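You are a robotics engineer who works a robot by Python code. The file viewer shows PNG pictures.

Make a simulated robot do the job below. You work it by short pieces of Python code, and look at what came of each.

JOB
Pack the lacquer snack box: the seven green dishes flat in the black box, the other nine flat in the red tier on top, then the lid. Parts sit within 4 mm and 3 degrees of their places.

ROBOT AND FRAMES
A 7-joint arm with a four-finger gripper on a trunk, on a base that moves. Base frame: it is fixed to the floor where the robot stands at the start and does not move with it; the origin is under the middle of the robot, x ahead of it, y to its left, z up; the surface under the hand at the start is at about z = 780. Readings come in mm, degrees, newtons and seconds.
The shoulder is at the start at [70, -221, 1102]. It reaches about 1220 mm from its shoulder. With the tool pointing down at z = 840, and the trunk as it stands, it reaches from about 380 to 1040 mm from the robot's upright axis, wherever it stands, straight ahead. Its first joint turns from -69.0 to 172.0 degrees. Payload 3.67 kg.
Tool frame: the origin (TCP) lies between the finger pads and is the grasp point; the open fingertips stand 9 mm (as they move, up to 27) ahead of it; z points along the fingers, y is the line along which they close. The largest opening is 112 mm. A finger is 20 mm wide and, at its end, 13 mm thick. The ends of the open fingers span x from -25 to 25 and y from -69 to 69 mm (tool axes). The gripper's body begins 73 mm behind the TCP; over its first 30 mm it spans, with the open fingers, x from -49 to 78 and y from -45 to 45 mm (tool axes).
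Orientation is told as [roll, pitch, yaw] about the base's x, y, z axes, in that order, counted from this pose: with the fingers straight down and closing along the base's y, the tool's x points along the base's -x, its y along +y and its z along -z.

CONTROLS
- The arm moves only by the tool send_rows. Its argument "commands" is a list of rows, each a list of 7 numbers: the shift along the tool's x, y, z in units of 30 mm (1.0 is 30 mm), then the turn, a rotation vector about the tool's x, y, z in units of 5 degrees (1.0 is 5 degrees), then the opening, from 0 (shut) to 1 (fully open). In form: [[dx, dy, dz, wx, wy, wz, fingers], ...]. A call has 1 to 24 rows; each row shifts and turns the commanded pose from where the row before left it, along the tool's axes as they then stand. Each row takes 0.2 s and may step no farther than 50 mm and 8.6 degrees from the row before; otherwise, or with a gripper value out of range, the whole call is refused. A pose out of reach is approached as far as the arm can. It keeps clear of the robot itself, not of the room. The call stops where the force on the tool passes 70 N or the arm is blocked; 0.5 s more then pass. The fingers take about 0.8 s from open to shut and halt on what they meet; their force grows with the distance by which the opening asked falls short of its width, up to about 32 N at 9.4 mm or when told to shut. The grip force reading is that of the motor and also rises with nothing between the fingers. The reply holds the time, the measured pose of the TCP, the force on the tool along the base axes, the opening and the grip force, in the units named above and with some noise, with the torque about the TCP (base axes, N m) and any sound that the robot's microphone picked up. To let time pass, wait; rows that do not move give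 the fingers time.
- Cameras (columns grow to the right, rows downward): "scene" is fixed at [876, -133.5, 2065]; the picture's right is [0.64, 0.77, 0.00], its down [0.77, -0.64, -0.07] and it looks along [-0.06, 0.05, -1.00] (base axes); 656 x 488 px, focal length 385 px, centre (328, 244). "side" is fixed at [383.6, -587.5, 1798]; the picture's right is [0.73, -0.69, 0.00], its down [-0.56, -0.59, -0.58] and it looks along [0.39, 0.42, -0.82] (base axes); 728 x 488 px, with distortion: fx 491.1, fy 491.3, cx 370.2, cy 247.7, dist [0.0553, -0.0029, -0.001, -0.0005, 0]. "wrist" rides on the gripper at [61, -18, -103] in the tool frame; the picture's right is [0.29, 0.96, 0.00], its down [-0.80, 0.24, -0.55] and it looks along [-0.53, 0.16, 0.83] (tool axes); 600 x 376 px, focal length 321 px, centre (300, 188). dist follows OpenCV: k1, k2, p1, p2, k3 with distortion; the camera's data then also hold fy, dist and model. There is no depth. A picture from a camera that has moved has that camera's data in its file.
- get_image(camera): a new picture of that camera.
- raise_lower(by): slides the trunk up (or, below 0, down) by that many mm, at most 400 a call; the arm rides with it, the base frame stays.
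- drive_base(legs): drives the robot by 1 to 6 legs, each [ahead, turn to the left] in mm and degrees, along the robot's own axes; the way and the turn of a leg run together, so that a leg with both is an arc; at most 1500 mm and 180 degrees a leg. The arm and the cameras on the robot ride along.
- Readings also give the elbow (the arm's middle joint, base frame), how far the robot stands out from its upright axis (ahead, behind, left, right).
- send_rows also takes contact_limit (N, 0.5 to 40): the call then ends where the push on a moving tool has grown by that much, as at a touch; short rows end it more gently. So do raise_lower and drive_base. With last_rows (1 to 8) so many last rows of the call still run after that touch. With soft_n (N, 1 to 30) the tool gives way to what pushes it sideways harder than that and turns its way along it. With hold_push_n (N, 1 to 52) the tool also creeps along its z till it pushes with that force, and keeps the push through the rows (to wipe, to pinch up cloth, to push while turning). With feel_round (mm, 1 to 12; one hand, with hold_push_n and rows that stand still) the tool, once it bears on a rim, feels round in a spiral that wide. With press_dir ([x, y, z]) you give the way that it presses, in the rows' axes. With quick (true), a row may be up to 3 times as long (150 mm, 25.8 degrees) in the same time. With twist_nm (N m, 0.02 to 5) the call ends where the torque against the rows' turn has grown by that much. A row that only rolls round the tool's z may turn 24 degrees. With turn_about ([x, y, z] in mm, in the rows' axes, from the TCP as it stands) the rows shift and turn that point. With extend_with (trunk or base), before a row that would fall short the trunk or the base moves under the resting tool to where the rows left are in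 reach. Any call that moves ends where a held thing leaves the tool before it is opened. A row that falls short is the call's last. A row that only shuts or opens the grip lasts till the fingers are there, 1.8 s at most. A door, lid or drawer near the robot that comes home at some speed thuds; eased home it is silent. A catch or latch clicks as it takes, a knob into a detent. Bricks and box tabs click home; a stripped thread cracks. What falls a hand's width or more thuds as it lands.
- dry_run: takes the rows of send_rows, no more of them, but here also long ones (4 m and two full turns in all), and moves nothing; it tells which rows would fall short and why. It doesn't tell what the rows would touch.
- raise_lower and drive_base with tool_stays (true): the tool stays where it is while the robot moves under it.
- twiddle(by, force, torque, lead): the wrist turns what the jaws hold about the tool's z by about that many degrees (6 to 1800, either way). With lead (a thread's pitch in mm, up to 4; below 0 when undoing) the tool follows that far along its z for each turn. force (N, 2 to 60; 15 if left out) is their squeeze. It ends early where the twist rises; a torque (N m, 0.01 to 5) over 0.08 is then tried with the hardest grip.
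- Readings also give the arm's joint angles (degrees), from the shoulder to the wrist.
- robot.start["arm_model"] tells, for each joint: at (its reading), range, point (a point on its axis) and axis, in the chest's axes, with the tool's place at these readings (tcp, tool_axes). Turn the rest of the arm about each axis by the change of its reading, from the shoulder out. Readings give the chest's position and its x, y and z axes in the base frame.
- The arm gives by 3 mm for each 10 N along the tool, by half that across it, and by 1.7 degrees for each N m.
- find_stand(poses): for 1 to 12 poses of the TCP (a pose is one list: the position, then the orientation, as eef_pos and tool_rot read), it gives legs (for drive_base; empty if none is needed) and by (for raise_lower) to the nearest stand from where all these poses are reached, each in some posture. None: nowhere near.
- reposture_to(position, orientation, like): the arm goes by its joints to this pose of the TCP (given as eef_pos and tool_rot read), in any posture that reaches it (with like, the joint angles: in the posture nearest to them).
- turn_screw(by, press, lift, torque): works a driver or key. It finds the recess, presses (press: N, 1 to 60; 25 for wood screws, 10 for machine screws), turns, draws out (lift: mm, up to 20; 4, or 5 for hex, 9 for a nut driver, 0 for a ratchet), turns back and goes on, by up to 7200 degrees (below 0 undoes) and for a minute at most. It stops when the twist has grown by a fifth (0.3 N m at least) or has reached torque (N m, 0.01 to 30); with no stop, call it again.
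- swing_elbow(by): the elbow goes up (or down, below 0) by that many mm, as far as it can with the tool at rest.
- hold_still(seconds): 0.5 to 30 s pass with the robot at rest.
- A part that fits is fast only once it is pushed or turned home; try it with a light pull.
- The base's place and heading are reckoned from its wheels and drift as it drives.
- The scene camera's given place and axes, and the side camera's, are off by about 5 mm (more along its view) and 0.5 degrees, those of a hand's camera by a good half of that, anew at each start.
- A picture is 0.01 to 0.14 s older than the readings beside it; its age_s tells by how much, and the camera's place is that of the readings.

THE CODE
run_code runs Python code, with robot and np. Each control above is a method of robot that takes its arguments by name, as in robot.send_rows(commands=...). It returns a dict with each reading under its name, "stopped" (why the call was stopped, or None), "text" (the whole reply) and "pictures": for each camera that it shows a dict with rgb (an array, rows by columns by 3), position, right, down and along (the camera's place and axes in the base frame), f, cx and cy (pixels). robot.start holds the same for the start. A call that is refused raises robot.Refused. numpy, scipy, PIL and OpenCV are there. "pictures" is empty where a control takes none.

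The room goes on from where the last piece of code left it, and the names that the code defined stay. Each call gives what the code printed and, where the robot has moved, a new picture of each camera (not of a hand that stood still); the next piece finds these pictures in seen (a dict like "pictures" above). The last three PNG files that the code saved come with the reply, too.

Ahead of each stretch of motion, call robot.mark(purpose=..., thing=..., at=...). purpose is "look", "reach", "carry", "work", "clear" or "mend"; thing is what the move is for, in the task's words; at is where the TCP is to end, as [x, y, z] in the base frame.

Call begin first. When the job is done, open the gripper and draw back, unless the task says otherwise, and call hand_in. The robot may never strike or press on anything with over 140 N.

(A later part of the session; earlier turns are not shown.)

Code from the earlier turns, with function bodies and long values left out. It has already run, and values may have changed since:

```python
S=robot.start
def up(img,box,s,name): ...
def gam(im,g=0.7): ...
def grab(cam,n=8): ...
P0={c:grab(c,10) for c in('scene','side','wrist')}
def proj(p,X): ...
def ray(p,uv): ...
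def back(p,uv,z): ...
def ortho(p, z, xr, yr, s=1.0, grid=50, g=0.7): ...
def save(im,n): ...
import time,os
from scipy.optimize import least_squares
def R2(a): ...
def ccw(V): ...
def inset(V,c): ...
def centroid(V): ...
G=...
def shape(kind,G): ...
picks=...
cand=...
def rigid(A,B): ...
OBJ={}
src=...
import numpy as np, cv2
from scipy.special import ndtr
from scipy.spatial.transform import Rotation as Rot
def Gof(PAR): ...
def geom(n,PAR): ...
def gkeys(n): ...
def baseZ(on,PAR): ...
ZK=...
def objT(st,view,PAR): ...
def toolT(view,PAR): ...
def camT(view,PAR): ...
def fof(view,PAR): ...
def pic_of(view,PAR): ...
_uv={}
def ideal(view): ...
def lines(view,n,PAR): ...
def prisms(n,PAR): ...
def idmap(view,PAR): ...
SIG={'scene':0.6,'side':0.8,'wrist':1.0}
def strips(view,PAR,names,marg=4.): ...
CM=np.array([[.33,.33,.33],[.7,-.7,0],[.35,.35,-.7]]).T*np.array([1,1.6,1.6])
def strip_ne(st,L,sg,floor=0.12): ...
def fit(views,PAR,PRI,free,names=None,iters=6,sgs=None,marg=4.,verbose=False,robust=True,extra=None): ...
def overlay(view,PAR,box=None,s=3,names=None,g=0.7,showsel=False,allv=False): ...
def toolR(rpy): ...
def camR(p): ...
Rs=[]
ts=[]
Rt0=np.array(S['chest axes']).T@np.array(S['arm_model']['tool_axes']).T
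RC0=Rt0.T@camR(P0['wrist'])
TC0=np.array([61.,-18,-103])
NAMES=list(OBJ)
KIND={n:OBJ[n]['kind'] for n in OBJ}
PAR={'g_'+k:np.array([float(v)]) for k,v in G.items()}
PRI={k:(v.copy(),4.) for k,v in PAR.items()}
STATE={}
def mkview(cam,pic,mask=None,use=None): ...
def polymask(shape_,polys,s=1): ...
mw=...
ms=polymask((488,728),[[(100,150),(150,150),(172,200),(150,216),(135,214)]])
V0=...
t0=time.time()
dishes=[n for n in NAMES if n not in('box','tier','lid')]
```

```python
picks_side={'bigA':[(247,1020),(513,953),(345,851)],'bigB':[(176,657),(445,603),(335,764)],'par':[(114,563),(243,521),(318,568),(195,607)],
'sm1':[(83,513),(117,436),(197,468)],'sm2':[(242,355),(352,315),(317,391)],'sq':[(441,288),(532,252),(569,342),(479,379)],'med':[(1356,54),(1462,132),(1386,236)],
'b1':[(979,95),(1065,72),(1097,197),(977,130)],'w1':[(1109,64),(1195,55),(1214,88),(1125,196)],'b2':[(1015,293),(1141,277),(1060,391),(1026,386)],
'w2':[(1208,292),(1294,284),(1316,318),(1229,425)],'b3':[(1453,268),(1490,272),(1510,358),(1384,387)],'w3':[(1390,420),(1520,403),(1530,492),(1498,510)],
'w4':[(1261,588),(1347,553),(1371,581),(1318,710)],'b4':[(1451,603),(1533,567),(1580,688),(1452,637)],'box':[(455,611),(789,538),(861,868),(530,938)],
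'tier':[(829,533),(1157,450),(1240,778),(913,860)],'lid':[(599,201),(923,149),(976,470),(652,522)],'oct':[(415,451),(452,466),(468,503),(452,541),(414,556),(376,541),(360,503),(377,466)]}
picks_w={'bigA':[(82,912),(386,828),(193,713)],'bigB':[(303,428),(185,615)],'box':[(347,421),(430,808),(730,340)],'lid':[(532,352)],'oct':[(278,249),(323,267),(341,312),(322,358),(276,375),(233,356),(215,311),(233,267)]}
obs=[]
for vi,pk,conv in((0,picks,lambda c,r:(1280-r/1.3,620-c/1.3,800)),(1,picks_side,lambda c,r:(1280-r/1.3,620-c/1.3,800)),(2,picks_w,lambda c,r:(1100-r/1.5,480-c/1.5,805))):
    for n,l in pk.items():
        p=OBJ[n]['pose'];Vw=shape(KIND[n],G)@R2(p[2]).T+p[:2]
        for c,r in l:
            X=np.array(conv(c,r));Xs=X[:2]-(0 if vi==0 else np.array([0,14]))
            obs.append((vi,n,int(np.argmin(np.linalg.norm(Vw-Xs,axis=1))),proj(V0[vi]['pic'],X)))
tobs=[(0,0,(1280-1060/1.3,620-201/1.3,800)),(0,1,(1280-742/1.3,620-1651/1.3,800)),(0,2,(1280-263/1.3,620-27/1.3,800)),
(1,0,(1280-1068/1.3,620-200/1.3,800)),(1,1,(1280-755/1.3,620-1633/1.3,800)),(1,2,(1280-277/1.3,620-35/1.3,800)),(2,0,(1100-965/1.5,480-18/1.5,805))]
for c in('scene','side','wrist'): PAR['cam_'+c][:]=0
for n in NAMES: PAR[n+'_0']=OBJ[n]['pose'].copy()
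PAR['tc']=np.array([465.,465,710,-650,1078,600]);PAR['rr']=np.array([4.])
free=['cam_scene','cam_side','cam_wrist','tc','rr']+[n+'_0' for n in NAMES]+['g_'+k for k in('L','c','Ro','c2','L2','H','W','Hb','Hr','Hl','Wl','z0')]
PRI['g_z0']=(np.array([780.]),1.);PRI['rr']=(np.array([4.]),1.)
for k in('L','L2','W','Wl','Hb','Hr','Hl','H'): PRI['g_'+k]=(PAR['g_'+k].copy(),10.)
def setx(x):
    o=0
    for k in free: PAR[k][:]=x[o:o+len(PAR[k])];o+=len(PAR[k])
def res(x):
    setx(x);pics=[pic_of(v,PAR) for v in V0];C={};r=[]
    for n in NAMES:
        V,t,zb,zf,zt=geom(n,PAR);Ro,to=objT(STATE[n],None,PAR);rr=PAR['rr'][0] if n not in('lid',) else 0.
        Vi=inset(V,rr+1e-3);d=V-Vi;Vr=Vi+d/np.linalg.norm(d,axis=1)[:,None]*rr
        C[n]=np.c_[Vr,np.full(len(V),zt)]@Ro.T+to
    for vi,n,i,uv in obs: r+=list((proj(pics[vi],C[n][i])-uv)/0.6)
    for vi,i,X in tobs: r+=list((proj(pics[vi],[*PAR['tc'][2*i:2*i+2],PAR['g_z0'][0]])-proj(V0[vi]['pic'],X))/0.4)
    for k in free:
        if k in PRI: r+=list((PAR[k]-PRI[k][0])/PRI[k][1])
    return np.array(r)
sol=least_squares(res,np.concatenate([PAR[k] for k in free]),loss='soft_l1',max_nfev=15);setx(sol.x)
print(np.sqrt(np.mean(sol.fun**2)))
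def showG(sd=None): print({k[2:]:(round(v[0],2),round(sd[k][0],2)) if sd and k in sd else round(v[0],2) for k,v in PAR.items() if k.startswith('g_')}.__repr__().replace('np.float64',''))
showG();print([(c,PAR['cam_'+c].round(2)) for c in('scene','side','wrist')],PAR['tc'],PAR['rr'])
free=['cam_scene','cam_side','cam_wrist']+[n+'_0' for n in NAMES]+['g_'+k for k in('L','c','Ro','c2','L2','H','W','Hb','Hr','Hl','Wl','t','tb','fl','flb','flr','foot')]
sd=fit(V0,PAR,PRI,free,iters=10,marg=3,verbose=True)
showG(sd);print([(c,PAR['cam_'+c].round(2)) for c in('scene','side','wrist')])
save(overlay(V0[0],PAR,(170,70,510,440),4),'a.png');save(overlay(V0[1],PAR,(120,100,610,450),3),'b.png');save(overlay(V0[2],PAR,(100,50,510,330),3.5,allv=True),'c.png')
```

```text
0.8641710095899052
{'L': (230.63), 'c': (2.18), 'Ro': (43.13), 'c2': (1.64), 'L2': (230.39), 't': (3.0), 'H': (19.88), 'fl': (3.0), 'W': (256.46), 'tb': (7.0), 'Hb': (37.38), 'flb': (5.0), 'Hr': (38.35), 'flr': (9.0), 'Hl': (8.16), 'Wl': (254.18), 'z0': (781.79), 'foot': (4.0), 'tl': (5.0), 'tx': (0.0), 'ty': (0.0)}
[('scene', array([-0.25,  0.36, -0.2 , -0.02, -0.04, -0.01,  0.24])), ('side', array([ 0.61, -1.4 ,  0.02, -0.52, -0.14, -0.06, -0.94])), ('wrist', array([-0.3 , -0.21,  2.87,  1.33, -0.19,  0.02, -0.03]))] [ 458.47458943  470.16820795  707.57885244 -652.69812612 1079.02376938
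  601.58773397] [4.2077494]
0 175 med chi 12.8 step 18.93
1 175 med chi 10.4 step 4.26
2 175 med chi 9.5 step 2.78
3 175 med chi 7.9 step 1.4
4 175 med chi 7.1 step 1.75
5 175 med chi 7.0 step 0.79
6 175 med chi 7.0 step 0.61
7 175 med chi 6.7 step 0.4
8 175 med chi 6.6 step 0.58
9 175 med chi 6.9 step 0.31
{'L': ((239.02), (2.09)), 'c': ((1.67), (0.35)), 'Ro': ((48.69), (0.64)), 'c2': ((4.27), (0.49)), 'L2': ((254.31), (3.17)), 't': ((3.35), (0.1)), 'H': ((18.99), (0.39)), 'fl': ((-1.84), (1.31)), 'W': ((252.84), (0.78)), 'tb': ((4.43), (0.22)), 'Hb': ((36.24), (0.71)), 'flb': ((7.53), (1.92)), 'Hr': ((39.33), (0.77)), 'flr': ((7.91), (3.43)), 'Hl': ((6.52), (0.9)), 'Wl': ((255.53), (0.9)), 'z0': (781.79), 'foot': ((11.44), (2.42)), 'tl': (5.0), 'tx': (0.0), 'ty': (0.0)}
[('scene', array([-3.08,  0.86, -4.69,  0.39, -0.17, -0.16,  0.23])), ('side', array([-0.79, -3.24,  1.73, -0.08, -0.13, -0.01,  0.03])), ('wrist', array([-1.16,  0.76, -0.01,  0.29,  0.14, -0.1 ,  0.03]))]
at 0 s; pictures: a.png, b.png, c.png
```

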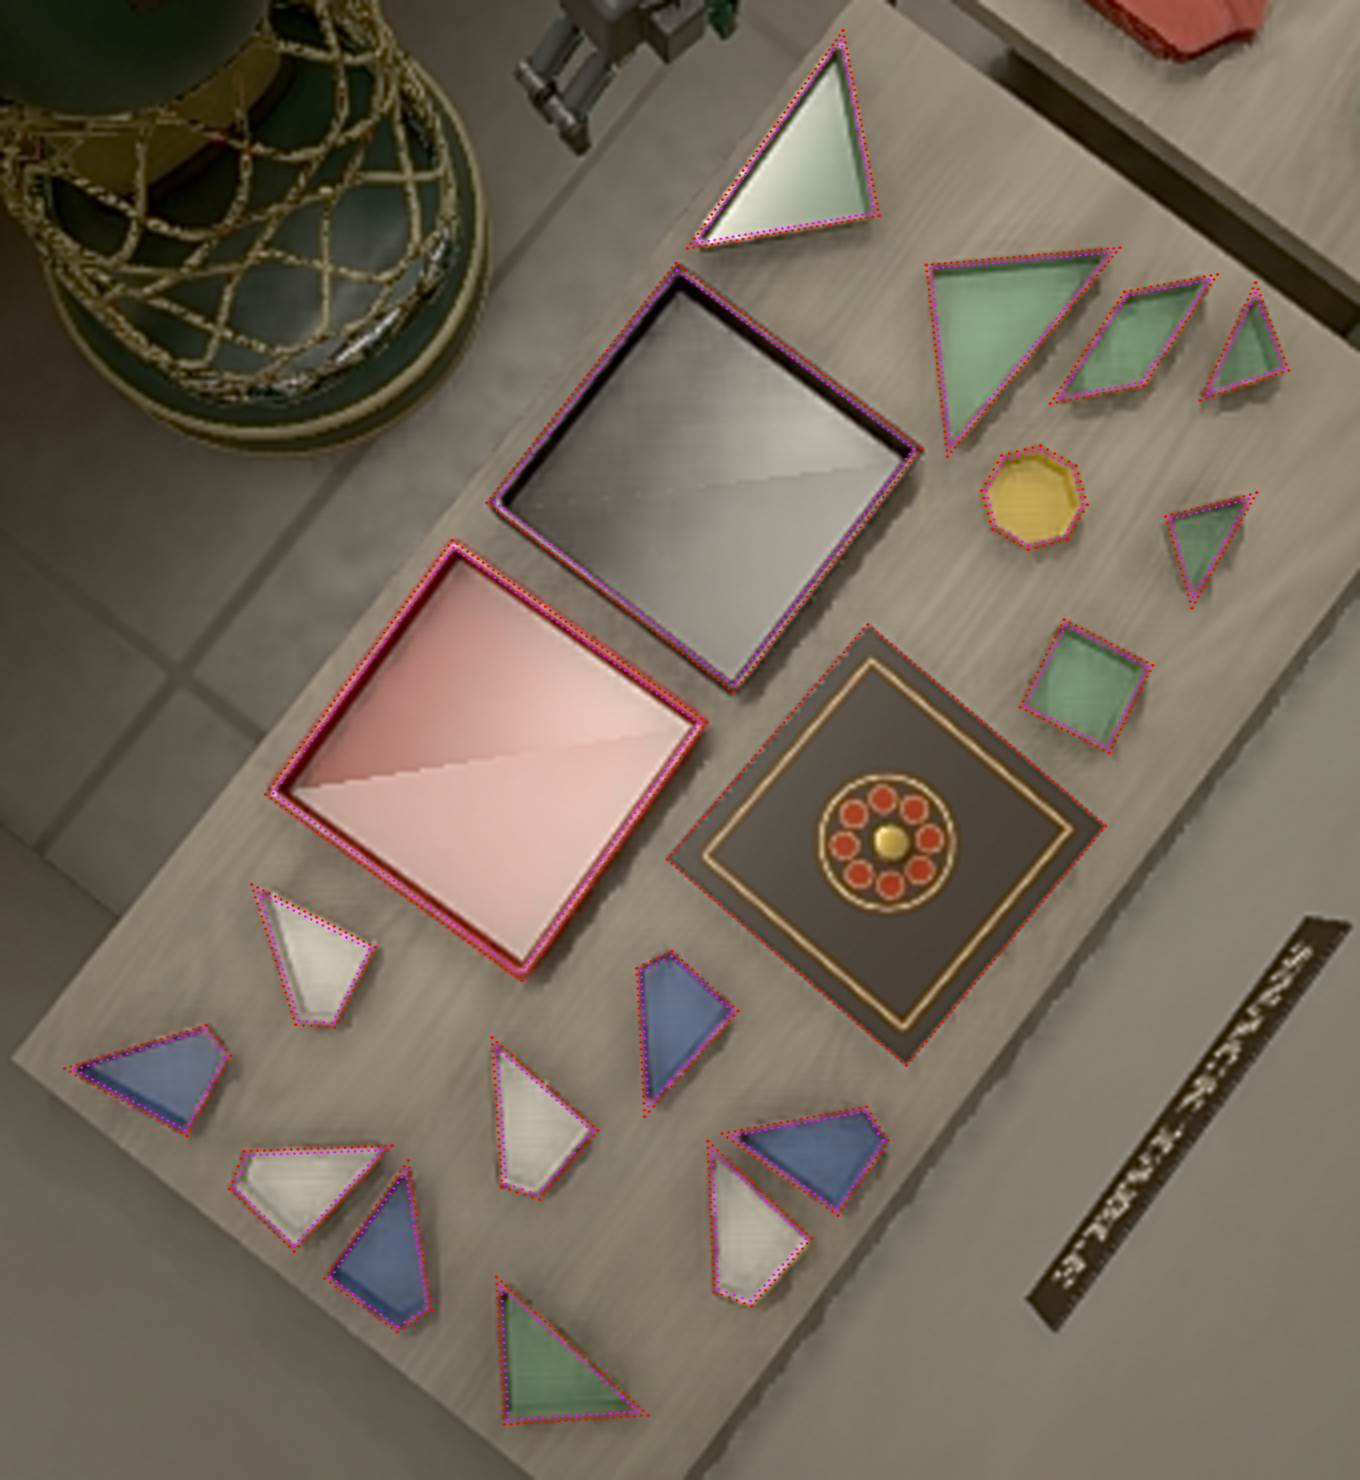

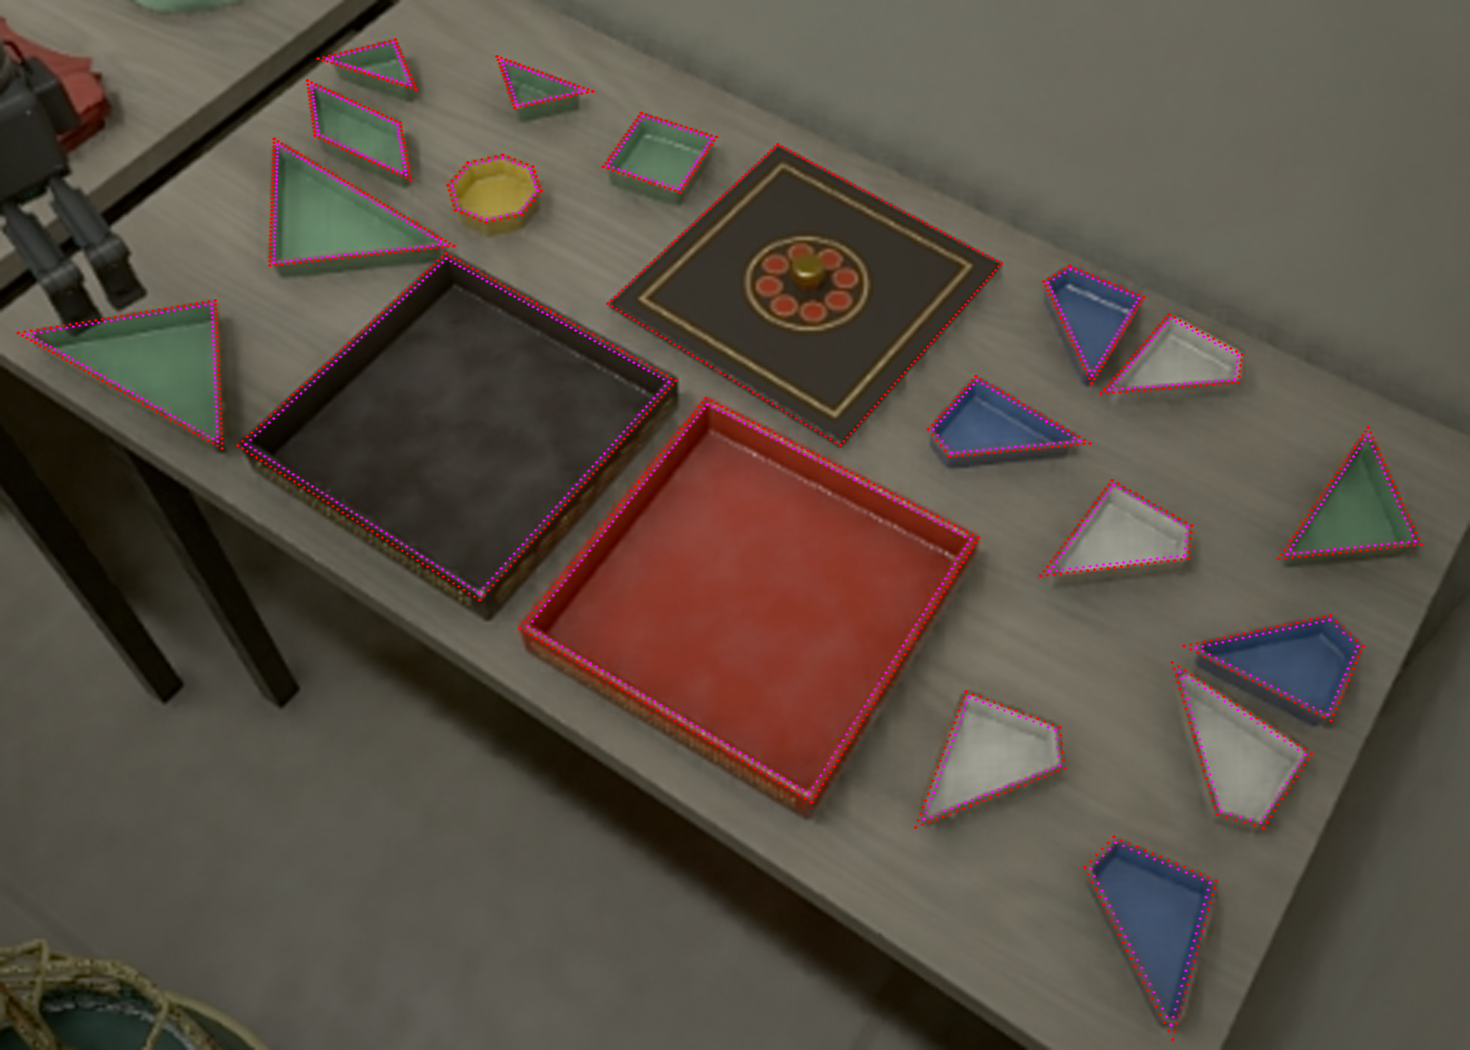

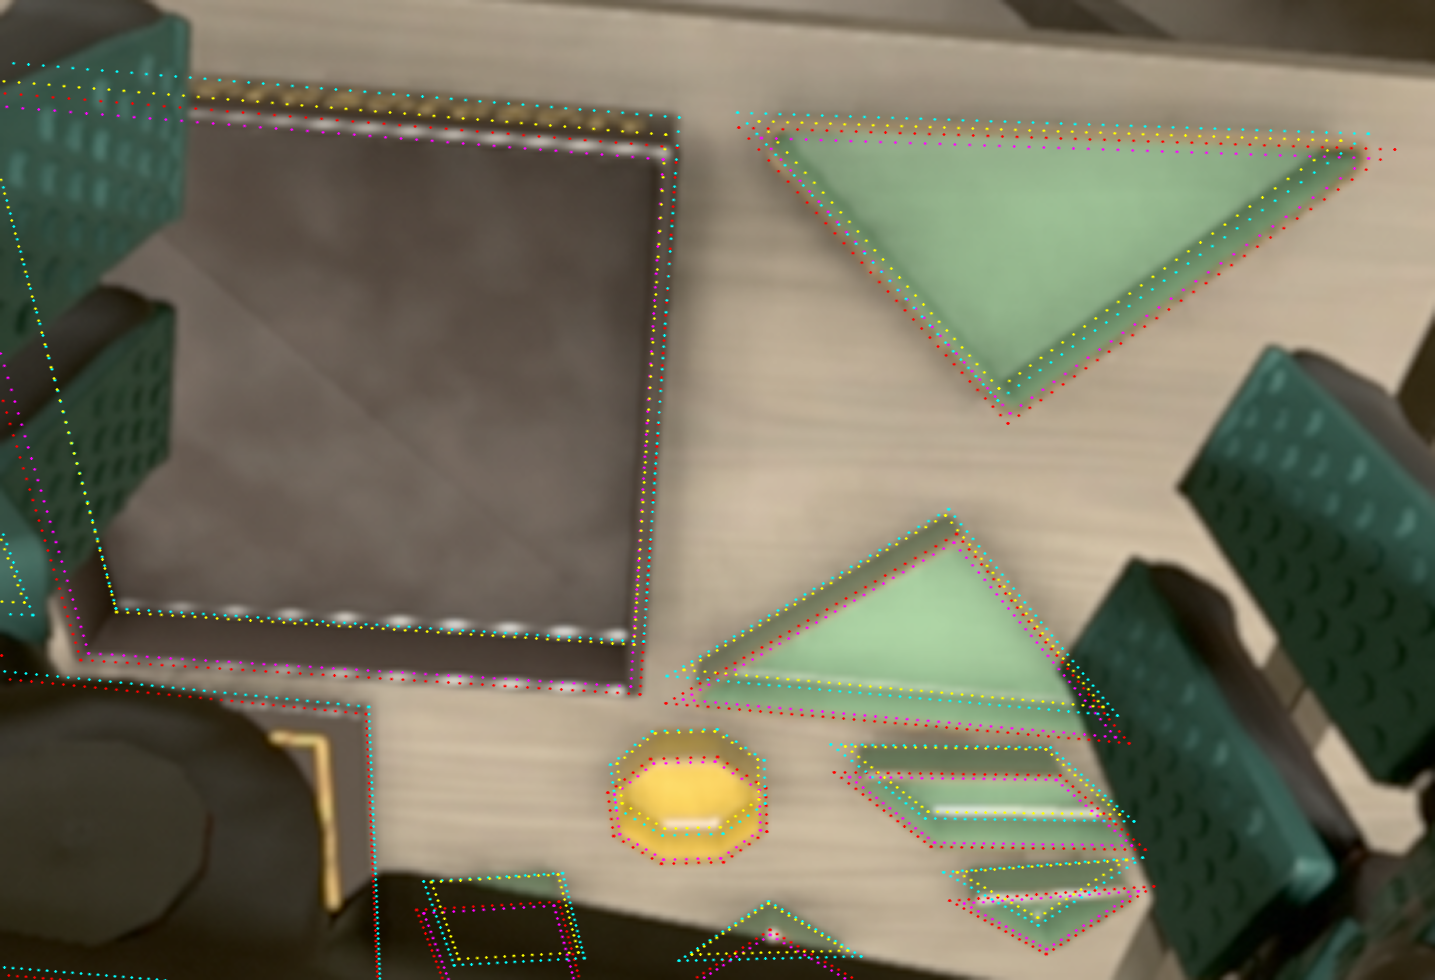

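```python
ps,pd=pic_of(V0[0],PAR),pic_of(V0[1],PAR)
def tri(uvs,pics):
    A=np.zeros((3,3));b=np.zeros(3)
    for uv,p in zip(uvs,pics):
        d=ray(p,np.array(uv,float));d/=np.linalg.norm(d);M=np.eye(3)-np.outer(d,d);A+=M;b+=M@p['position']
    return np.linalg.solve(A,b)
UV=R2(12.5)
for a,b in (((496,299),(403,50)),((508,301),(404,28)),((427,395),(514,93)),((434,403),(521,70))):
    X=tri([a,b],[ps,pd]);print('sign',X.round(),(X[:2]@UV).round())
for uv in ((0,141),(83,215),(160+120/3,50+745/3)):
    X=back(ps,np.array(uv,float),0.);print('right wall foot',X.round(),(X[:2]@UV).round())
print('table',[(PAR['tc'][2*i:2*i+2]@UV).round() for i in range(3)])
for n in NAMES: print(n,PAR[n+'_0'].round(1),(PAR[n+'_0'][:2]@UV).round())
up(gam(np.clip(P0['scene']['rgb'],0,255),0.5),(0,0,656,488),2,'a.png')
up(gam(np.clip(P0['side']['rgb'],0,255),0.5),(0,0,728,488),2,'b.png')
def rows_between(p0,R0,poses,g):
    rows=[]
    for k,(p,R) in enumerate(poses):
        gk=g[k] if np.ndim(g) else g
        rows.append([*(R0.T@(p-p0)/30),*(np.degrees(Rot.from_matrix(R0.T@R).as_rotvec())/5),float(gk)]);p0,R0=p,R
    return [[float(x) for x in r] for r in rows]
def yawR(y): return toolR([0,0,y])
base=np.array([188.5,20.6]);hd=12.5
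def fake(x,y,z,yaw): return (np.array([*((np.array([x,y])-base)@R2(hd)),z]),yawR(yaw-hd))
p0=V0[2]['tt'];R0=V0[2]['Rt']
seq=[(553,320,815,40),(705,89,900,-30),(915,506,815,20),(915,506,900,90),(705,89,900,60),(1177,-472,815,0),(1177,-472,900,-60),(620,50,820,-30),(620,50,900,100),(1200,-282,815,10),(797,-562,815,-60),(650,-230,815,-78),(1030,8,815,10),(1007,375,815,20)]
r=robot.dry_run(commands=rows_between(p0,R0,[fake(*s) for s in seq[:7]],0.3));print(r['text'])
r=robot.dry_run(commands=rows_between(p0,R0,[fake(*s) for s in seq[7:]],0.3));print(r['text'])
```

```text
sign [1201.  156. 1079.] [1206. -108.]
sign [1205.  159. 1132.] [1211. -105.]
sign [1268. -134. 1078.] [1209. -405.]
sign [1268. -133. 1136.] [1210. -405.]
right wall foot [ -807. -1027.     0.] [-1010.  -828.]
right wall foot [-197. -928.    0.] [-394. -864.]
right wall foot [ 551. -725.    0.] [ 381. -827.]
table [array([549., 360.]), array([ 550., -790.]), array([1184.,  354.])]
bigA [555.2 332.7 -74.9] [614. 205.]
bigB [763.1 369.7 100.4] [825. 196.]
par [846.  447.9 -73.9] [923. 254.]
sm1 [914.5 514.2 -66.2] [1004.  304.]
sm2 [1010.4  381.5  109.7] [1069.  154.]
sq [1039.1  226.    22.5] [1063.   -4.]
med [1175.6 -459.1 -171.5] [1048. -703.]
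oct [893.6 295.9  -2.8] [936.  95.]
b1 [1182.  -186.3  -74.8] [1114. -438.]
w1 [1193.4 -270.    97.4] [1107. -522.]
b2 [1030.8 -208.6    8.1] [ 961. -427.]
w2 [1020.2 -347.7   99.4] [ 921. -560.]
b3 [1025.3 -501.7 -165.4] [ 892. -712.]
w3 [ 936.9 -517.7    7.1] [ 803. -708.]
w4 [ 803.7 -399.7  113.5] [ 698. -564.]
b4 [ 798.  -550.2  -68.1] [ 660. -710.]
box [707.   95.2  12.4] [711. -60.]
tier [ 770.9 -187.5   14.4] [ 712. -350.]
lid [1032.3   18.5    9.4] [1012. -205.]
every row is in reach
would fall short: row 5 (row 5: joint 4 at its end (1 is at the shoulder); short by 44.0 mm and 2.0 degrees; another posture of the arm reaches the last pose; with extend_with the robot looks for a place from which the rows are in reach)
at 0 s; pictures: scene, wrist, side, a.png, b.png
```

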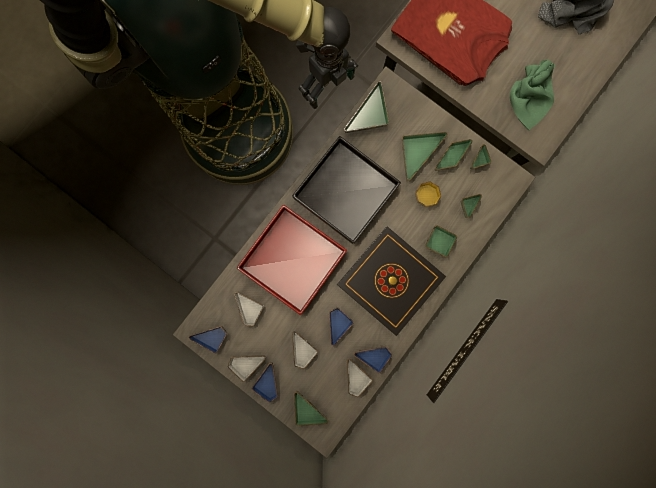

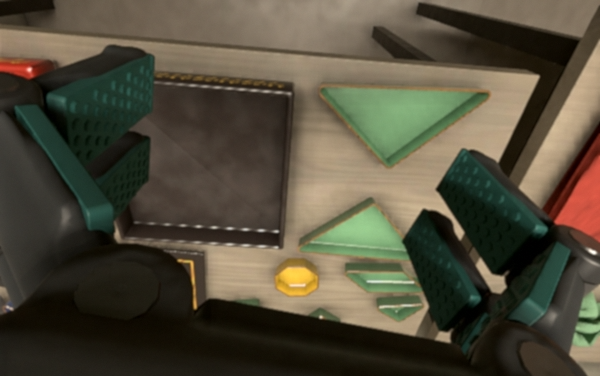

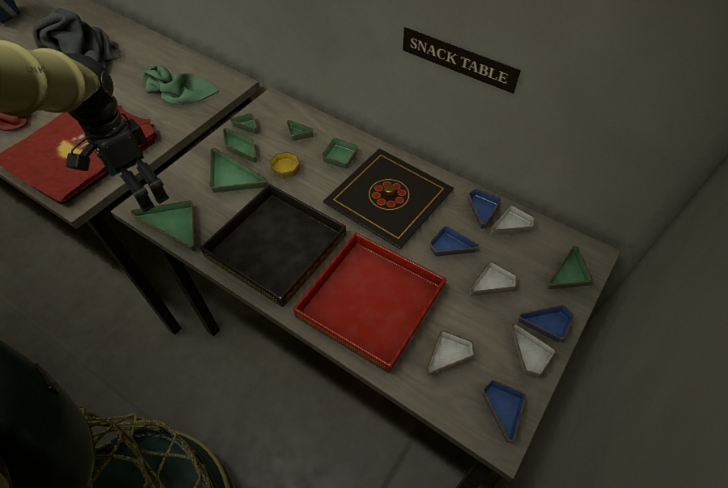

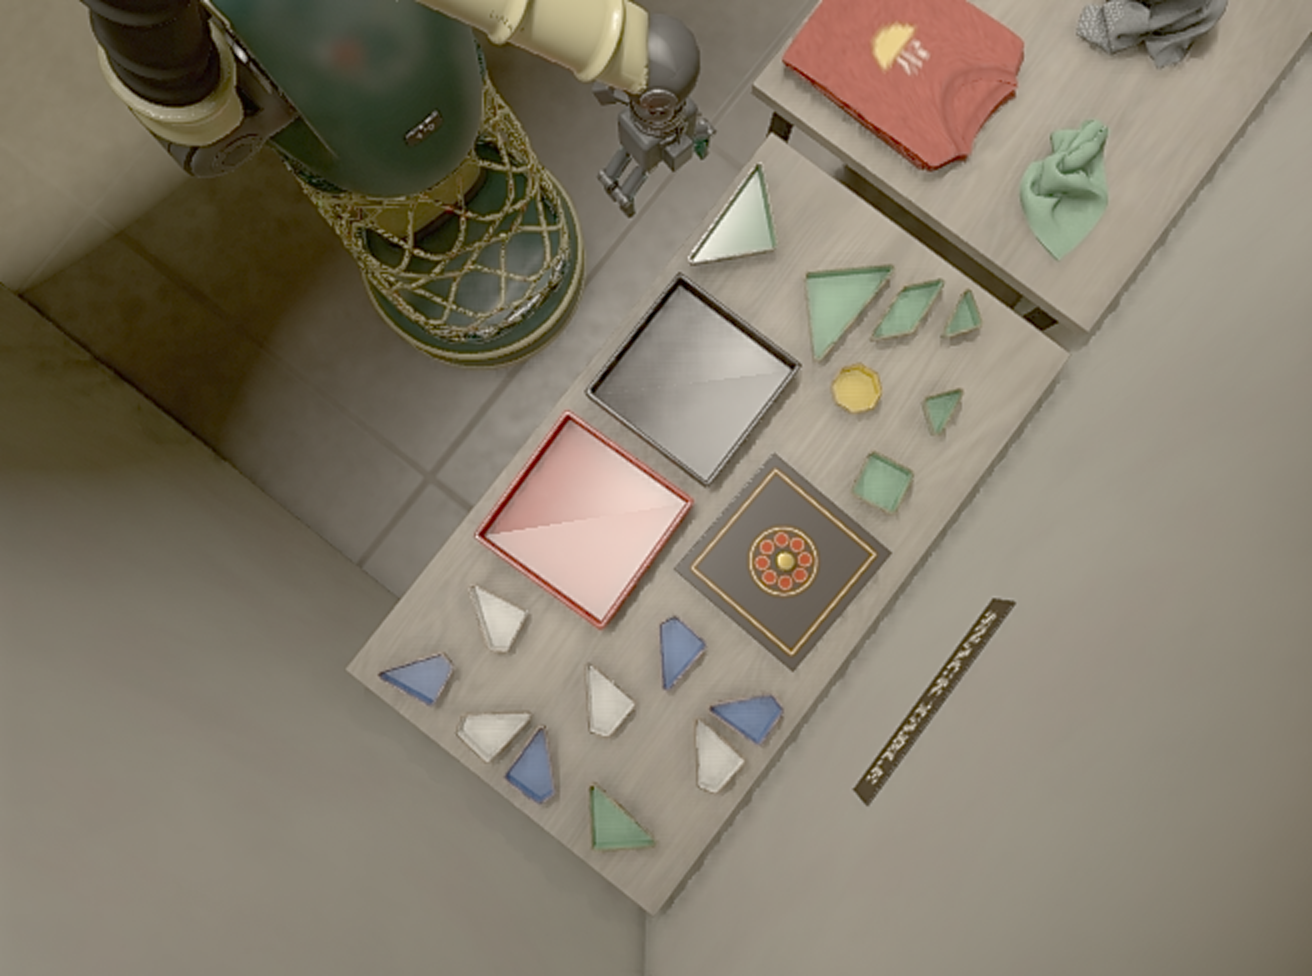

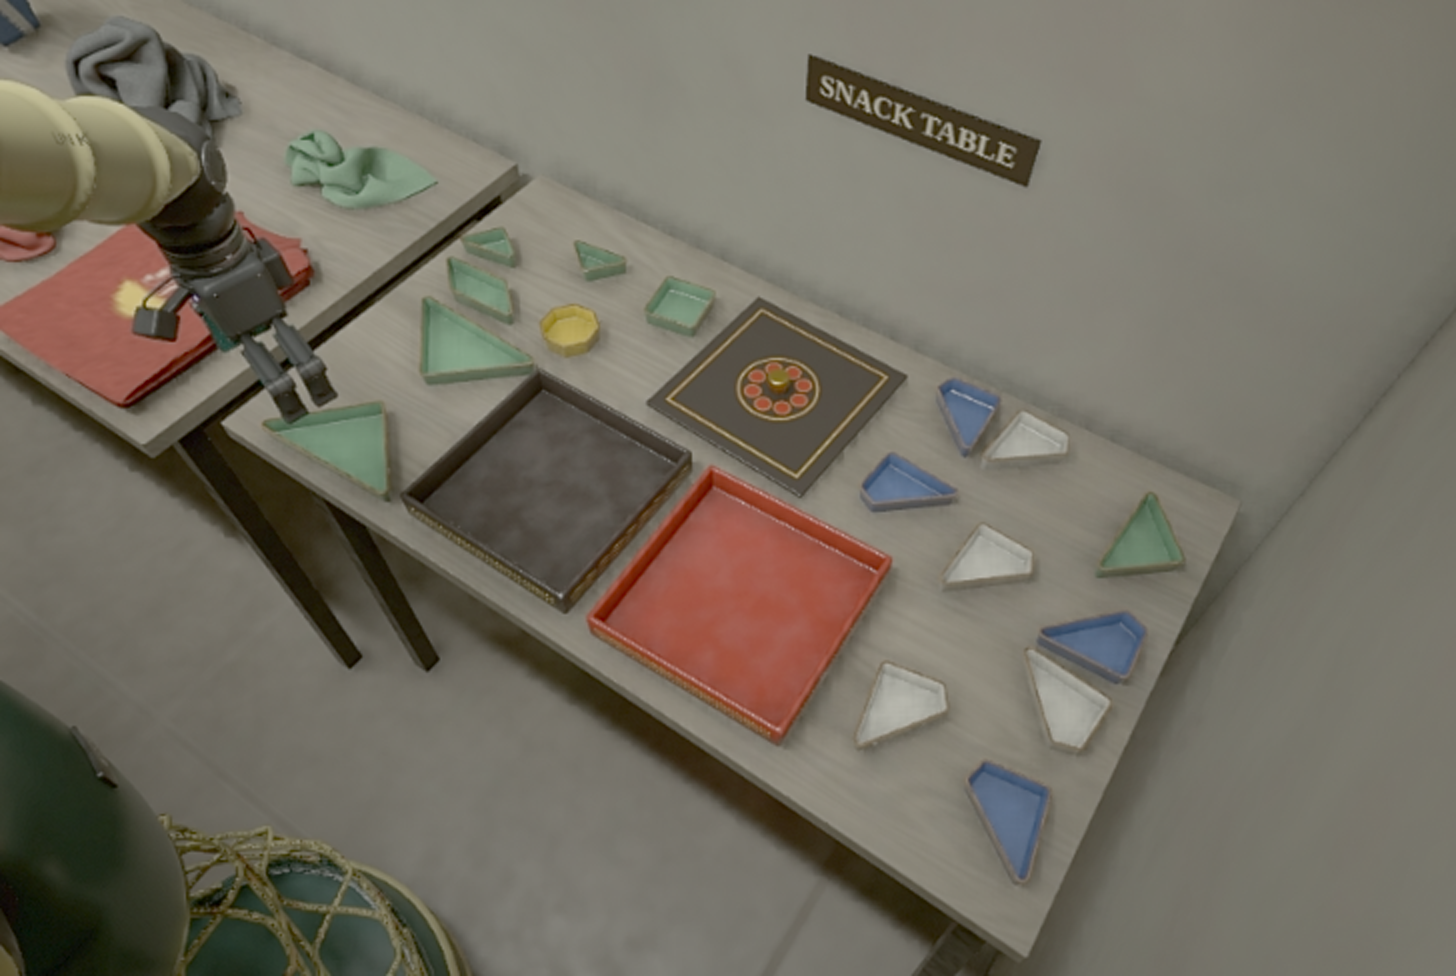

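```python
for k,v in dict(L=238.,c=2.5,L2=238.,c2=2.5,Ro=46.,t=3.,fl=3.,H=20.,W=253.,tb=6.,flb=6.,foot=4.,flr=9.,z0=780.5).items(): PAR['g_'+k][0]=v;PRI['g_'+k]=(np.array([v]),{'t':.7,'fl':1.5,'z0':1.5,'foot':2.}.get(k,3.))
for k in('Hb','Hr','Hl','Wl'): PRI['g_'+k]=(PAR['g_'+k].copy(),3.)
fit(V0,PAR,PRI,['cam_scene','cam_side','cam_wrist']+[n+'_0' for n in NAMES]+['g_Hb','g_Hr','g_Hl','g_Wl'],iters=8,marg=3)
showG();print([(c,PAR['cam_'+c].round(2)) for c in('scene','side','wrist')])
def segd(P,A,B):
    d=B-A;t=np.clip(((P[:,None]-A[None])*d[None]).sum(-1)/(d*d).sum(-1)[None],0,1);return np.linalg.norm(P[:,None]-A[None]-t[...,None]*d[None],axis=-1).min()
def pdist(A,B):
    sep=-1e9
    for P_,Q in((A,B),(B,A)):
        e=np.roll(P_,-1,0)-P_;n=np.stack([e[:,1],-e[:,0]],1)/np.linalg.norm(e,axis=1)[:,None]
        sep=max(sep,((Q@n.T).min(0)-(P_*n).sum(1)).max())
    return sep if sep<=0 else min(segd(A,B,np.roll(B,-1,0)),segd(B,A,np.roll(A,-1,0)))
def pin(A,B):
    e=np.roll(B,-1,0)-B;n=np.stack([-e[:,1],e[:,0]],1)/np.linalg.norm(e,axis=1)[:,None];return ((A@n.T).min(0)-(B*n).sum(1)).min()
def tf(V,p): return np.asarray(V)@R2(p[2]).T+p[:2]
def comp(a,b): return np.array([*(R2(a[2])@b[:2]+a[:2]),a[2]+b[2]])
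def inv(a): return np.array([*(-R2(-a[2])@a[:2]),-a[2]])
def wrap(a): return (a+180)%360-180
def rect(x0,x1,y0,y1): return np.array([(x0,y0),(x1,y0),(x1,y1),(x0,y1)],float)
def fingers(w): return [rect(x0,x0+20,y0,y0+13) for x0 in(-25,5) for y0 in(w/2,-w/2-13)]
def walls(V,t):
    Vi=inset(V,t);return [np.array([V[i],V[(i+1)%len(V)],Vi[(i+1)%len(V)],Vi[i]]) for i in range(len(V))]
def gpose(kind,i,s,flip):
    G=Gof(PAR);V=shape(kind,G);a,b=V[i],V[(i+1)%len(V)];e=(b-a)/np.linalg.norm(b-a);n=np.array([-e[1],e[0]])
    return np.array([*((a+b)/2+e*s+n*G['t']/2),np.degrees(np.arctan2(e[1],e[0]))+180*flip])
TANG={'big1':('big',[(1,1),(-1,1),(0,0)]),'big2':('big',[(1,-1),(1,1),(0,0)]),'med':('med',[(-1,-1),(-1,0),(0,-1)]),'s1':('small',[(-1,1),(-1,0),(-.5,.5)]),
'sq':('sq',[(0,0),(-.5,.5),(-1,0),(-.5,-.5)]),'s2':('small',[(0,0),(-.5,-.5),(.5,-.5)]),'par':('parB',[(1,-1),(0,-1),(-.5,-.5),(.5,-.5)])}
def slotposes(name,k):
    G=dict(Gof(PAR));G['c']=0;kind,V=TANG[name];B=ccw(np.array(V,float)*G['L']/2)@R2(90*k).T
    return [p for p,e in (rigid(shape(kind,G),np.roll(B,s,0)) for s in range(len(B))) if e<.01]
def own_clear(kind,i,s,w):
    G=Gof(PAR);W=walls(shape(kind,G),G['t']);g=gpose(kind,i,s,0)
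    return min(pdist(tf(f,g),W[j]) for f in fingers(w) for j in range(len(W)) if j!=i)
for kind in('big','med','small','sq','parB','qA','qB'):
    V=shape(kind,Gof(PAR));out=[]
    for i in range(len(V)):
        ss=np.arange(-25,25.1,.5);c=[own_clear(kind,i,s,9.) for s in ss];out.append((i,round(float(np.linalg.norm(V[i]-V[(i+1)%len(V)]))),float(ss[np.argmax(c)]),round(float(max(c)),1)))
    print(kind,out)
for n in NAMES: print(n,PAR[n+'_0'].round(1))
```

```text
{'L': (238.0), 'c': (2.5), 'Ro': (46.0), 'c2': (2.5), 'L2': (238.0), 't': (3.0), 'H': (20.0), 'fl': (3.0), 'W': (253.0), 'tb': (6.0), 'Hb': (33.8), 'flb': (6.0), 'Hr': (40.76), 'flr': (9.0), 'Hl': (7.49), 'Wl': (253.87), 'z0': (780.5), 'foot': (4.0), 'tl': (5.0), 'tx': (0.0), 'ty': (0.0)}
[('scene', array([ 3.19,  0.16, -9.57,  0.35,  0.2 , -0.15,  0.42])), ('side', array([ 1.42, -2.86, -1.99, -0.08, -0.02, -0.01,  0.21])), ('wrist', array([ 1.47,  0.75,  3.04,  0.54, -0.16,  0.08,  0.05]))]
big [(0, 226, 0.0, 45.8), (1, 160, 17.0, 34.4), (2, 160, -17.0, 34.4)]
med [(0, 156, 0.0, 21.1), (1, 110, 13.0, 14.1), (2, 110, -13.0, 14.1)]
small [(0, 107, 0.0, 3.7), (1, 76, 10.0, -0.3), (2, 76, -10.0, -0.3)]
sq [(0, 79, 0.0, 11.6), (1, 79, 0.0, 11.6), (2, 79, 0.0, 11.6), (3, 79, 0.0, 11.6)]
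parB [(0, 112, -14.5, 15.5), (1, 77, 12.5, 2.0), (2, 112, -14.5, 15.5), (3, 77, 12.5, 2.0)]
qA [(0, 69, -1.0, 7.1), (1, 110, -13.0, 14.1), (2, 115, 14.0, 16.3), (3, 32, -19.5, 0.6)]
qB [(0, 115, -14.0, 16.3), (1, 110, 13.0, 14.1), (2, 69, 1.0, 7.1), (3, 32, -19.5, 0.6)]
bigA [555.1 329.3 -74.9]
bigB [761.3 365.6 100.3]
par [844.  442.3 -73.5]
sm1 [912.6 508.9 -66.3]
sm2 [1007.1  377.1  109.7]
sq [1035.7  222.2   22.7]
med [1171.3 -459.1 -171.6]
oct [891.4 292.1  -2.8]
b1 [1178.8 -187.4  -74.6]
w1 [1190.  -271.4   97.4]
b2 [1027.6 -209.3    8.1]
w2 [1016.8 -347.3   99.5]
b3 [1022.6 -501.6 -165.3]
w3 [ 933.6 -517.8    6.9]
w4 [ 802.3 -399.4  113.5]
b4 [ 796.8 -549.5  -68.1]
box [705.2  93.5  12.3]
tier [ 768.9 -188.5   14.4]
lid [1029.    16.     9.4]
at 0 s; pictures: none, as the robot has not moved
```

```python
SH=np.array([230.,-238])@UV.T;HD=12.5
def j7est(p,yaw): return np.degrees(np.arctan2(p[1]-SH[1],p[0]-SH[0]))-yaw+7
BODY=np.array([(-95,-50),(55,-50),(55,50),(-95,50)],float)
def wallclear(g):
    B=tf(BODY,g)@UV;return min(1209-B[:,0].max(),B[:,1].min()+827)
def gopts(kind,name):
    G=Gof(PAR);V=shape(kind,G);l=np.linalg.norm(V[1]-V[2])
    return {'big':[(0,0),(1,17),(2,-17)],'med':[(0,0),(1,13),(2,-13)],'small':[(0,0)]+([(1,l/2-G['t']/2),(2,-l/2+G['t']/2)] if name=='s1' else []),'sq':[(i,0) for i in range(4)],
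    'parB':[(0,-14.5),(2,-14.5)],'qA':[(0,-1),(2,10)],'qB':[(0,-10),(2,1)]}[kind]
def search(slots,pool,boxp,yaw0,p0,first=None,pre=[],beam=400,gone=()):
    G=Gof(PAR);inner=inset(shape('box',G),G['tb']);opts=[]
    polys={s:tf(shape(k,G),ps_[0]) for s,(k,ps_) in slots.items()}
    tab={n:tf(shape(KIND[n],G),PAR[STATE[n][0]]) for n in NAMES if STATE[n][1]=='table' and n not in gone}
    for s,(k,ps_) in slots.items():
        for d in pool:
            if KIND[d]!=k: continue
            for (i,sv) in gopts(k,s):
                for fl in(0,1):
                    g=gpose(k,i,sv,fl);gp=comp(PAR[STATE[d][0]],g)
                    blk={n for n in tab if n!=d and np.linalg.norm(tab[n].mean(0)-gp[:2])<260 and min(pdist(tf(f,gp),tab[n]) for f in fingers(12))<3}
                    if wallclear(gp)<25: continue
                    for sp in ps_:
                        gb=comp(sp,g);F=[tf(f,gb) for f in fingers(9)]
                        if min(pin(f,inner) for f in F)<3 or any(pdist(f,q)<3 for f in F for q in pre): continue
                        need={o for o in slots if o!=s and min(pdist(f,polys[o]) for f in F)<2.5}
                        gq=comp(boxp,gb)
                        if np.linalg.norm(gq[:2]-SH)<405: continue
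                        for a in(-360,0,360):
                            yp=wrap(gp[2])+a;yq=yp+wrap(gq[2]-yp)
                            if abs(j7est(gp,yp))<135 and abs(j7est(gq,yq))<135: opts.append(dict(slot=s,dish=d,side=i,s=sv,flip=fl,sp=sp,gp=np.array([*gp[:2],yp]),gq=np.array([*gq[:2],yq]),blk=blk,need=need))
    B=[(0.,[],yaw0,p0)]
    for step in range(len(slots)):
        NB={}
        for c,seq,y,p in B:
            S_={o['slot'] for o in seq};D={o['dish'] for o in seq}
            for j,o in enumerate(opts):
                if o['slot'] in S_ or o['dish'] in D or (o['blk']-D) or (step==0 and first and o['dish'] not in first): continue
                if o['need']&S_ and (step<len(slots)-1 or o['slot']=='s1'): continue
                d1,d2=abs(o['gp'][2]-y),abs(o['gq'][2]-o['gp'][2])
                c2=c+d1+d2+3*max(d1-120,0)+3*max(d2-120,0)+0.5*sum(max(abs(j7est(g,g[2]))-100,0) for g in(o['gp'],o['gq']))
                key=(frozenset(S_|{o['slot']}),frozenset(D|{o['dish']}),j)
                if key not in NB or NB[key][0]>c2: NB[key]=(c2,seq+[o],o['gq'][2],o['gq'][:2])
        B=sorted(NB.values(),key=lambda z:z[0])[:beam]
        if not B: return None
    return B[0]
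def showplan(b):
    print('cost',round(b[0]))
    for o in b[1]: print('  ',o['dish'],'->',o['slot'],'side',o['side'],'s',round(o['s'],1),'flip',o['flip'],o['gp'].round(),o['gq'].round(),'j7',round(j7est(o['gp'],o['gp'][2])),round(j7est(o['gq'],o['gq'][2])),'wall',round(wallclear(o['gp'])))
greens=['bigA','bigB','par','sm1','sm2','sq','med'];plans=[]
for k in range(4):
    slots={s:(TANG[s][0],slotposes(s,k)) for s in TANG}
    b=search(slots,greens,PAR['box_0'],12.5,None,first=['bigA','bigB'],beam=5000);plans.append(b);print('k',k)
    if b: showplan(b)
```

```text
k 0
k 1
k 2
k 3
at 0 s; pictures: none, as the robot has not moved
```

```python
G=Gof(PAR);tab={n:tf(shape(KIND[n],G),PAR[STATE[n][0]]) for n in NAMES}
for d in dishes:
    if d=='oct': continue
    k=KIND[d];out=[]
    for (i,sv) in gopts(k,'s1'):
        for fl in(0,1):
            gp=comp(PAR[STATE[d][0]],gpose(k,i,sv,fl))
            cl=min((min(pdist(tf(f,gp),tab[n]) for f in fingers(12)),n) for n in tab if n!=d)
            out.append(f"[{i},{fl}] {cl[1]}:{cl[0]:.0f} w{wallclear(gp):.0f} j{wrap(j7est(gp,gp[2])):.0f}")
    print(d,' | '.join(out))
print({s:len(slotposes(s,0)) for s in TANG})
```

```text
bigA [0,0] box:109 w579 j146 | [0,1] box:109 w577 j-34 | [1,0] box:63 w490 j3 | [1,1] box:63 w463 j-177 | [2,0] bigB:88 w464 j-81 | [2,1] bigB:88 w493 j99
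bigB [0,0] par:17 w299 j-47 | [0,1] par:17 w297 j133 | [1,0] par:68 w312 j-176 | [1,1] par:68 w341 j4 | [2,0] box:54 w344 j89 | [2,1] box:54 w317 j-91
par [0,0] bigB:12 w260 j128 | [0,1] bigB:12 w258 j-52 | [2,0] sm1:23 w208 j-52 | [2,1] sm1:23 w211 j128
sm1 [0,0] par:20 w164 j121 | [0,1] par:20 w156 j-59 | [1,0] par:61 w102 j-15 | [1,1] par:61 w80 j165 | [2,0] par:60 w68 j-105 | [2,1] par:60 w101 j75
sm2 [0,0] sq:89 w67 j-66 | [0,1] sq:89 w72 j114 | [1,0] oct:38 w80 j160 | [1,1] oct:38 w105 j-20 | [2,0] oct:43 w104 j70 | [2,1] oct:43 w72 j-110
sq [0,0] lid:14 w80 j10 | [0,1] lid:14 w41 j-170 | [1,0] lid:55 w46 j-78 | [1,1] lid:55 w53 j102 | [2,0] sm2:48 w54 j-165 | [2,1] sm2:48 w94 j15 | [3,0] lid:38 w128 j103 | [3,1] lid:38 w121 j-77
med [0,0] b3:83 w65 j163 | [0,1] b3:83 w95 j-17 | [1,0] b3:43 w31 j24 | [1,1] b3:43 w1 j-156 | [2,0] b3:100 w2 j-64 | [2,1] b3:100 w28 j116
b1 [0,0] w1:35 w20 j127 | [0,1] w1:35 w47 j-53 | [2,0] w1:36 w5 j-98 | [2,1] w1:36 w7 j82
w1 [0,0] b1:36 w13 j-96 | [0,1] b1:36 w9 j84 | [2,0] b1:34 w55 j38 | [2,1] b1:34 w29 j-142
b2 [0,0] w2:51 w195 j40 | [0,1] w2:51 w168 j-140 | [2,0] lid:36 w154 j180 | [2,1] lid:36 w194 j-0
w2 [0,0] b2:44 w164 j-104 | [0,1] b2:44 w198 j76 | [2,0] b3:56 w179 j28 | [2,1] b3:56 w149 j-152
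b3 [0,0] med:39 w37 j-164 | [0,1] med:39 w64 j16 | [2,0] w3:42 w23 j-33 | [2,1] w3:42 w25 j147
w3 [0,0] b3:42 w26 j-30 | [0,1] b3:42 w22 j150 | [2,0] b3:40 w69 j109 | [2,1] b3:40 w43 j-71
w4 [0,0] tier:57 w164 j-127 | [0,1] tier:57 w203 j53 | [2,0] b4:50 w172 j3 | [2,1] b4:50 w149 j-177
b4 [0,0] w3:87 w56 j84 | [0,1] w3:87 w24 j-96 | [2,0] w3:29 w27 j-137 | [2,1] w3:29 w66 j43
{'big1': 1, 'big2': 1, 'med': 1, 's1': 1, 'sq': 4, 's2': 1, 'par': 2}
at 0 s; pictures: none, as the robot has not moved
```

```python
def gopts(kind,name):
    G=Gof(PAR);V=shape(kind,G);l=np.linalg.norm(V[1]-V[2])
    return {'big':[(0,0),(1,25),(2,-25),(1,38),(2,-38)],'med':[(0,0),(1,13),(2,-13)],'small':[(0,0)]+([(1,l/2-G['t']/2),(2,-l/2+G['t']/2)] if name=='s1' else []),'sq':[(i,0) for i in range(4)],
    'parB':[(0,-14.5),(2,-14.5)],'qA':[(0,-1),(2,10)],'qB':[(0,-10),(2,1)]}[kind]
plans=[]
for k in range(4):
    slots={s:(TANG[s][0],slotposes(s,k)) for s in TANG}
    b=search(slots,greens,PAR['box_0'],12.5,None,first=['bigA','bigB'],beam=5000);plans.append(b);print('k',k)
    if b: showplan(b)
```

```text
k 0
cost 581
   bigB -> big2 side 1 s 25 flip 1 [719. 396.  55.] [740. 140.  57.] j7 4 -15 wall 347
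   sm1 -> s1 side 1 s 36.3 flip 0 [944. 523.  69.] [629. 138.  57.] j7 -15 -8 wall 102
   bigA -> big1 side 1 s 25 flip 0 [600. 302.  60.] [659. 128. -33.] j7 3 79 wall 484
   med -> med side 0 s 0 flip 1 [1168. -435.    8.] [658.  19. -33.] j7 -17 68 wall 95
   par -> par side 2 s -14.5 flip 1 [865. 462. -74.] [735.  35.  12.] j7 128 20 wall 211
   sq -> sq side 0 s 0 flip 0 [1050.  187.   23.] [679.  60.  57.] j7 10 -19 wall 80
   sm2 -> s2 side 0 s 0 flip 0 [1022.  382.  110.] [717.  39.  12.] j7 -66 21 wall 67
k 1
cost 549
   bigB -> big2 side 2 s -25 flip 0 [733. 322. -35.] [733. 144.  57.] j7 90 -15 wall 350
   sm1 -> s1 side 2 s -36.3 flip 1 [944. 523. -21.] [661.  17.  57.] j7 75 -23 wall 101
   bigA -> big1 side 1 s 25 flip 0 [600. 302.  60.] [671.  47.  57.] j7 3 -20 wall 484
   med -> med side 0 s 0 flip 1 [1168. -435.    8.] [779.  46.  57.] j7 -17 -26 wall 95
   sq -> sq side 1 s 0 flip 0 [1071.  237.  113.] [738.  67. 147.] j7 -78 -112 wall 46
   sm2 -> s2 side 0 s 0 flip 0 [1022.  382.  110.] [759. 105. 102.] j7 -66 -65 wall 67
   par -> par side 0 s -14.5 flip 1 [823. 423. 106.] [764. 124. 102.] j7 -52 -63 wall 258
k 2
cost 732
   bigA -> big2 side 1 s 25 flip 0 [600. 302.  60.] [671.  47.  57.] j7 3 -20 wall 484
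   sm2 -> s1 side 1 s 36.3 flip 1 [975. 366.  65.] [782.  49.  57.] j7 -20 -26 wall 105
   bigB -> big1 side 1 s 25 flip 1 [719. 396.  55.] [751.  59. -33.] j7 4 67 wall 347
   med -> med side 0 s 0 flip 1 [1168. -435.    8.] [753. 168. 147.] j7 -17 -104 wall 95
   par -> par side 2 s -14.5 flip 0 [865. 462. 106.] [675. 152.  12.] j7 -52 35 wall 208
   sq -> sq side 2 s 0 flip 1 [1021.  257.   23.] [731. 127.  57.] j7 15 -16 wall 94
   sm1 -> s2 side 0 s 0 flip 1 [898. 502. 114.] [693. 148.  12.] j7 -59 33 wall 156
k 3
at 0 s; pictures: none, as the robot has not moved
```

```python
PLAN=plans[1][1];KROT=1
LOG=[]
def note(r):
    global LAST
    LAST=r;LOG.append({k:v for k,v in r.items() if k not in('pictures','text')})
    p=robot.get_image(camera='wrist')['pictures']['wrist'];Rt=camR(p)@RC0.T;tt=p['position']-Rt@TC0
    LOG[-1].update(Rt=Rt,tt=tt)
    e=Rot.from_matrix(Rt@np.diag([-1.,1,-1])).as_euler('xyz',degrees=True)
    print('t',r['time'],'stop',r['stopped'],'eef',r['eef_pos'],r['tool_rot'],'| via cam',tt.round(1),e.round(2),'| F',r['force'],'T',r.get('torque'),'w',r['width'],'g',r['grip_force'],'J',r['joint angles'])
    for l in r['text'].split('\n'):
        if any(k in l.lower() for k in('sound','heard','short','mean','left the')): print('   >',l)
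robot.mark(purpose='reach',thing='green dishes',at=[613,308,1095])
r=robot.drive_base(legs=[[161,12.5]]);note(r);print(r['text'])
```

```text
t 1.7 stop None eef [608.7, 309.8, 1092.5] [0.0, 0.1, 12.8] | via cam [ 608.2  309.9 1095.1] [-1.000e-02 -5.000e-02  1.284e+01] | F [0.0, 1.2, 0.8] T [-0.01, -0.01, 0.01] w 112.1 g 0.1 J [162.7, -8.3, 45.3, 110.2, -8.3, -52.1, 50.6]
time: 1.7
eef_pos: [608.7, 309.8, 1092.5]
tool_rot: [0.0, 0.1, 12.8]
force: [0.0, 1.2, 0.8]
torque: [-0.01, -0.01, 0.01]
width: 112.1
grip_force: 0.1
joint angles: [162.7, -8.3, 45.3, 110.2, -8.3, -52.1, 50.6]
elbow: [421.6, -45.0, 1582.6]
trunk travel left (down, up): [-550.0, 290.0]
robot x, y, heading: [158.9, 21.4, 12.7]
stands out: [574.0, 280.0, 300.0, 300.0]
chest position: [157.3, 17.2, 1100.9]
chest axes: [[0.975, 0.2224, -0.0009], [-0.2224, 0.975, -0.0001], [0.0009, 0.0003, 1.0]]
at 2 s; pictures: scene, wrist, side
```

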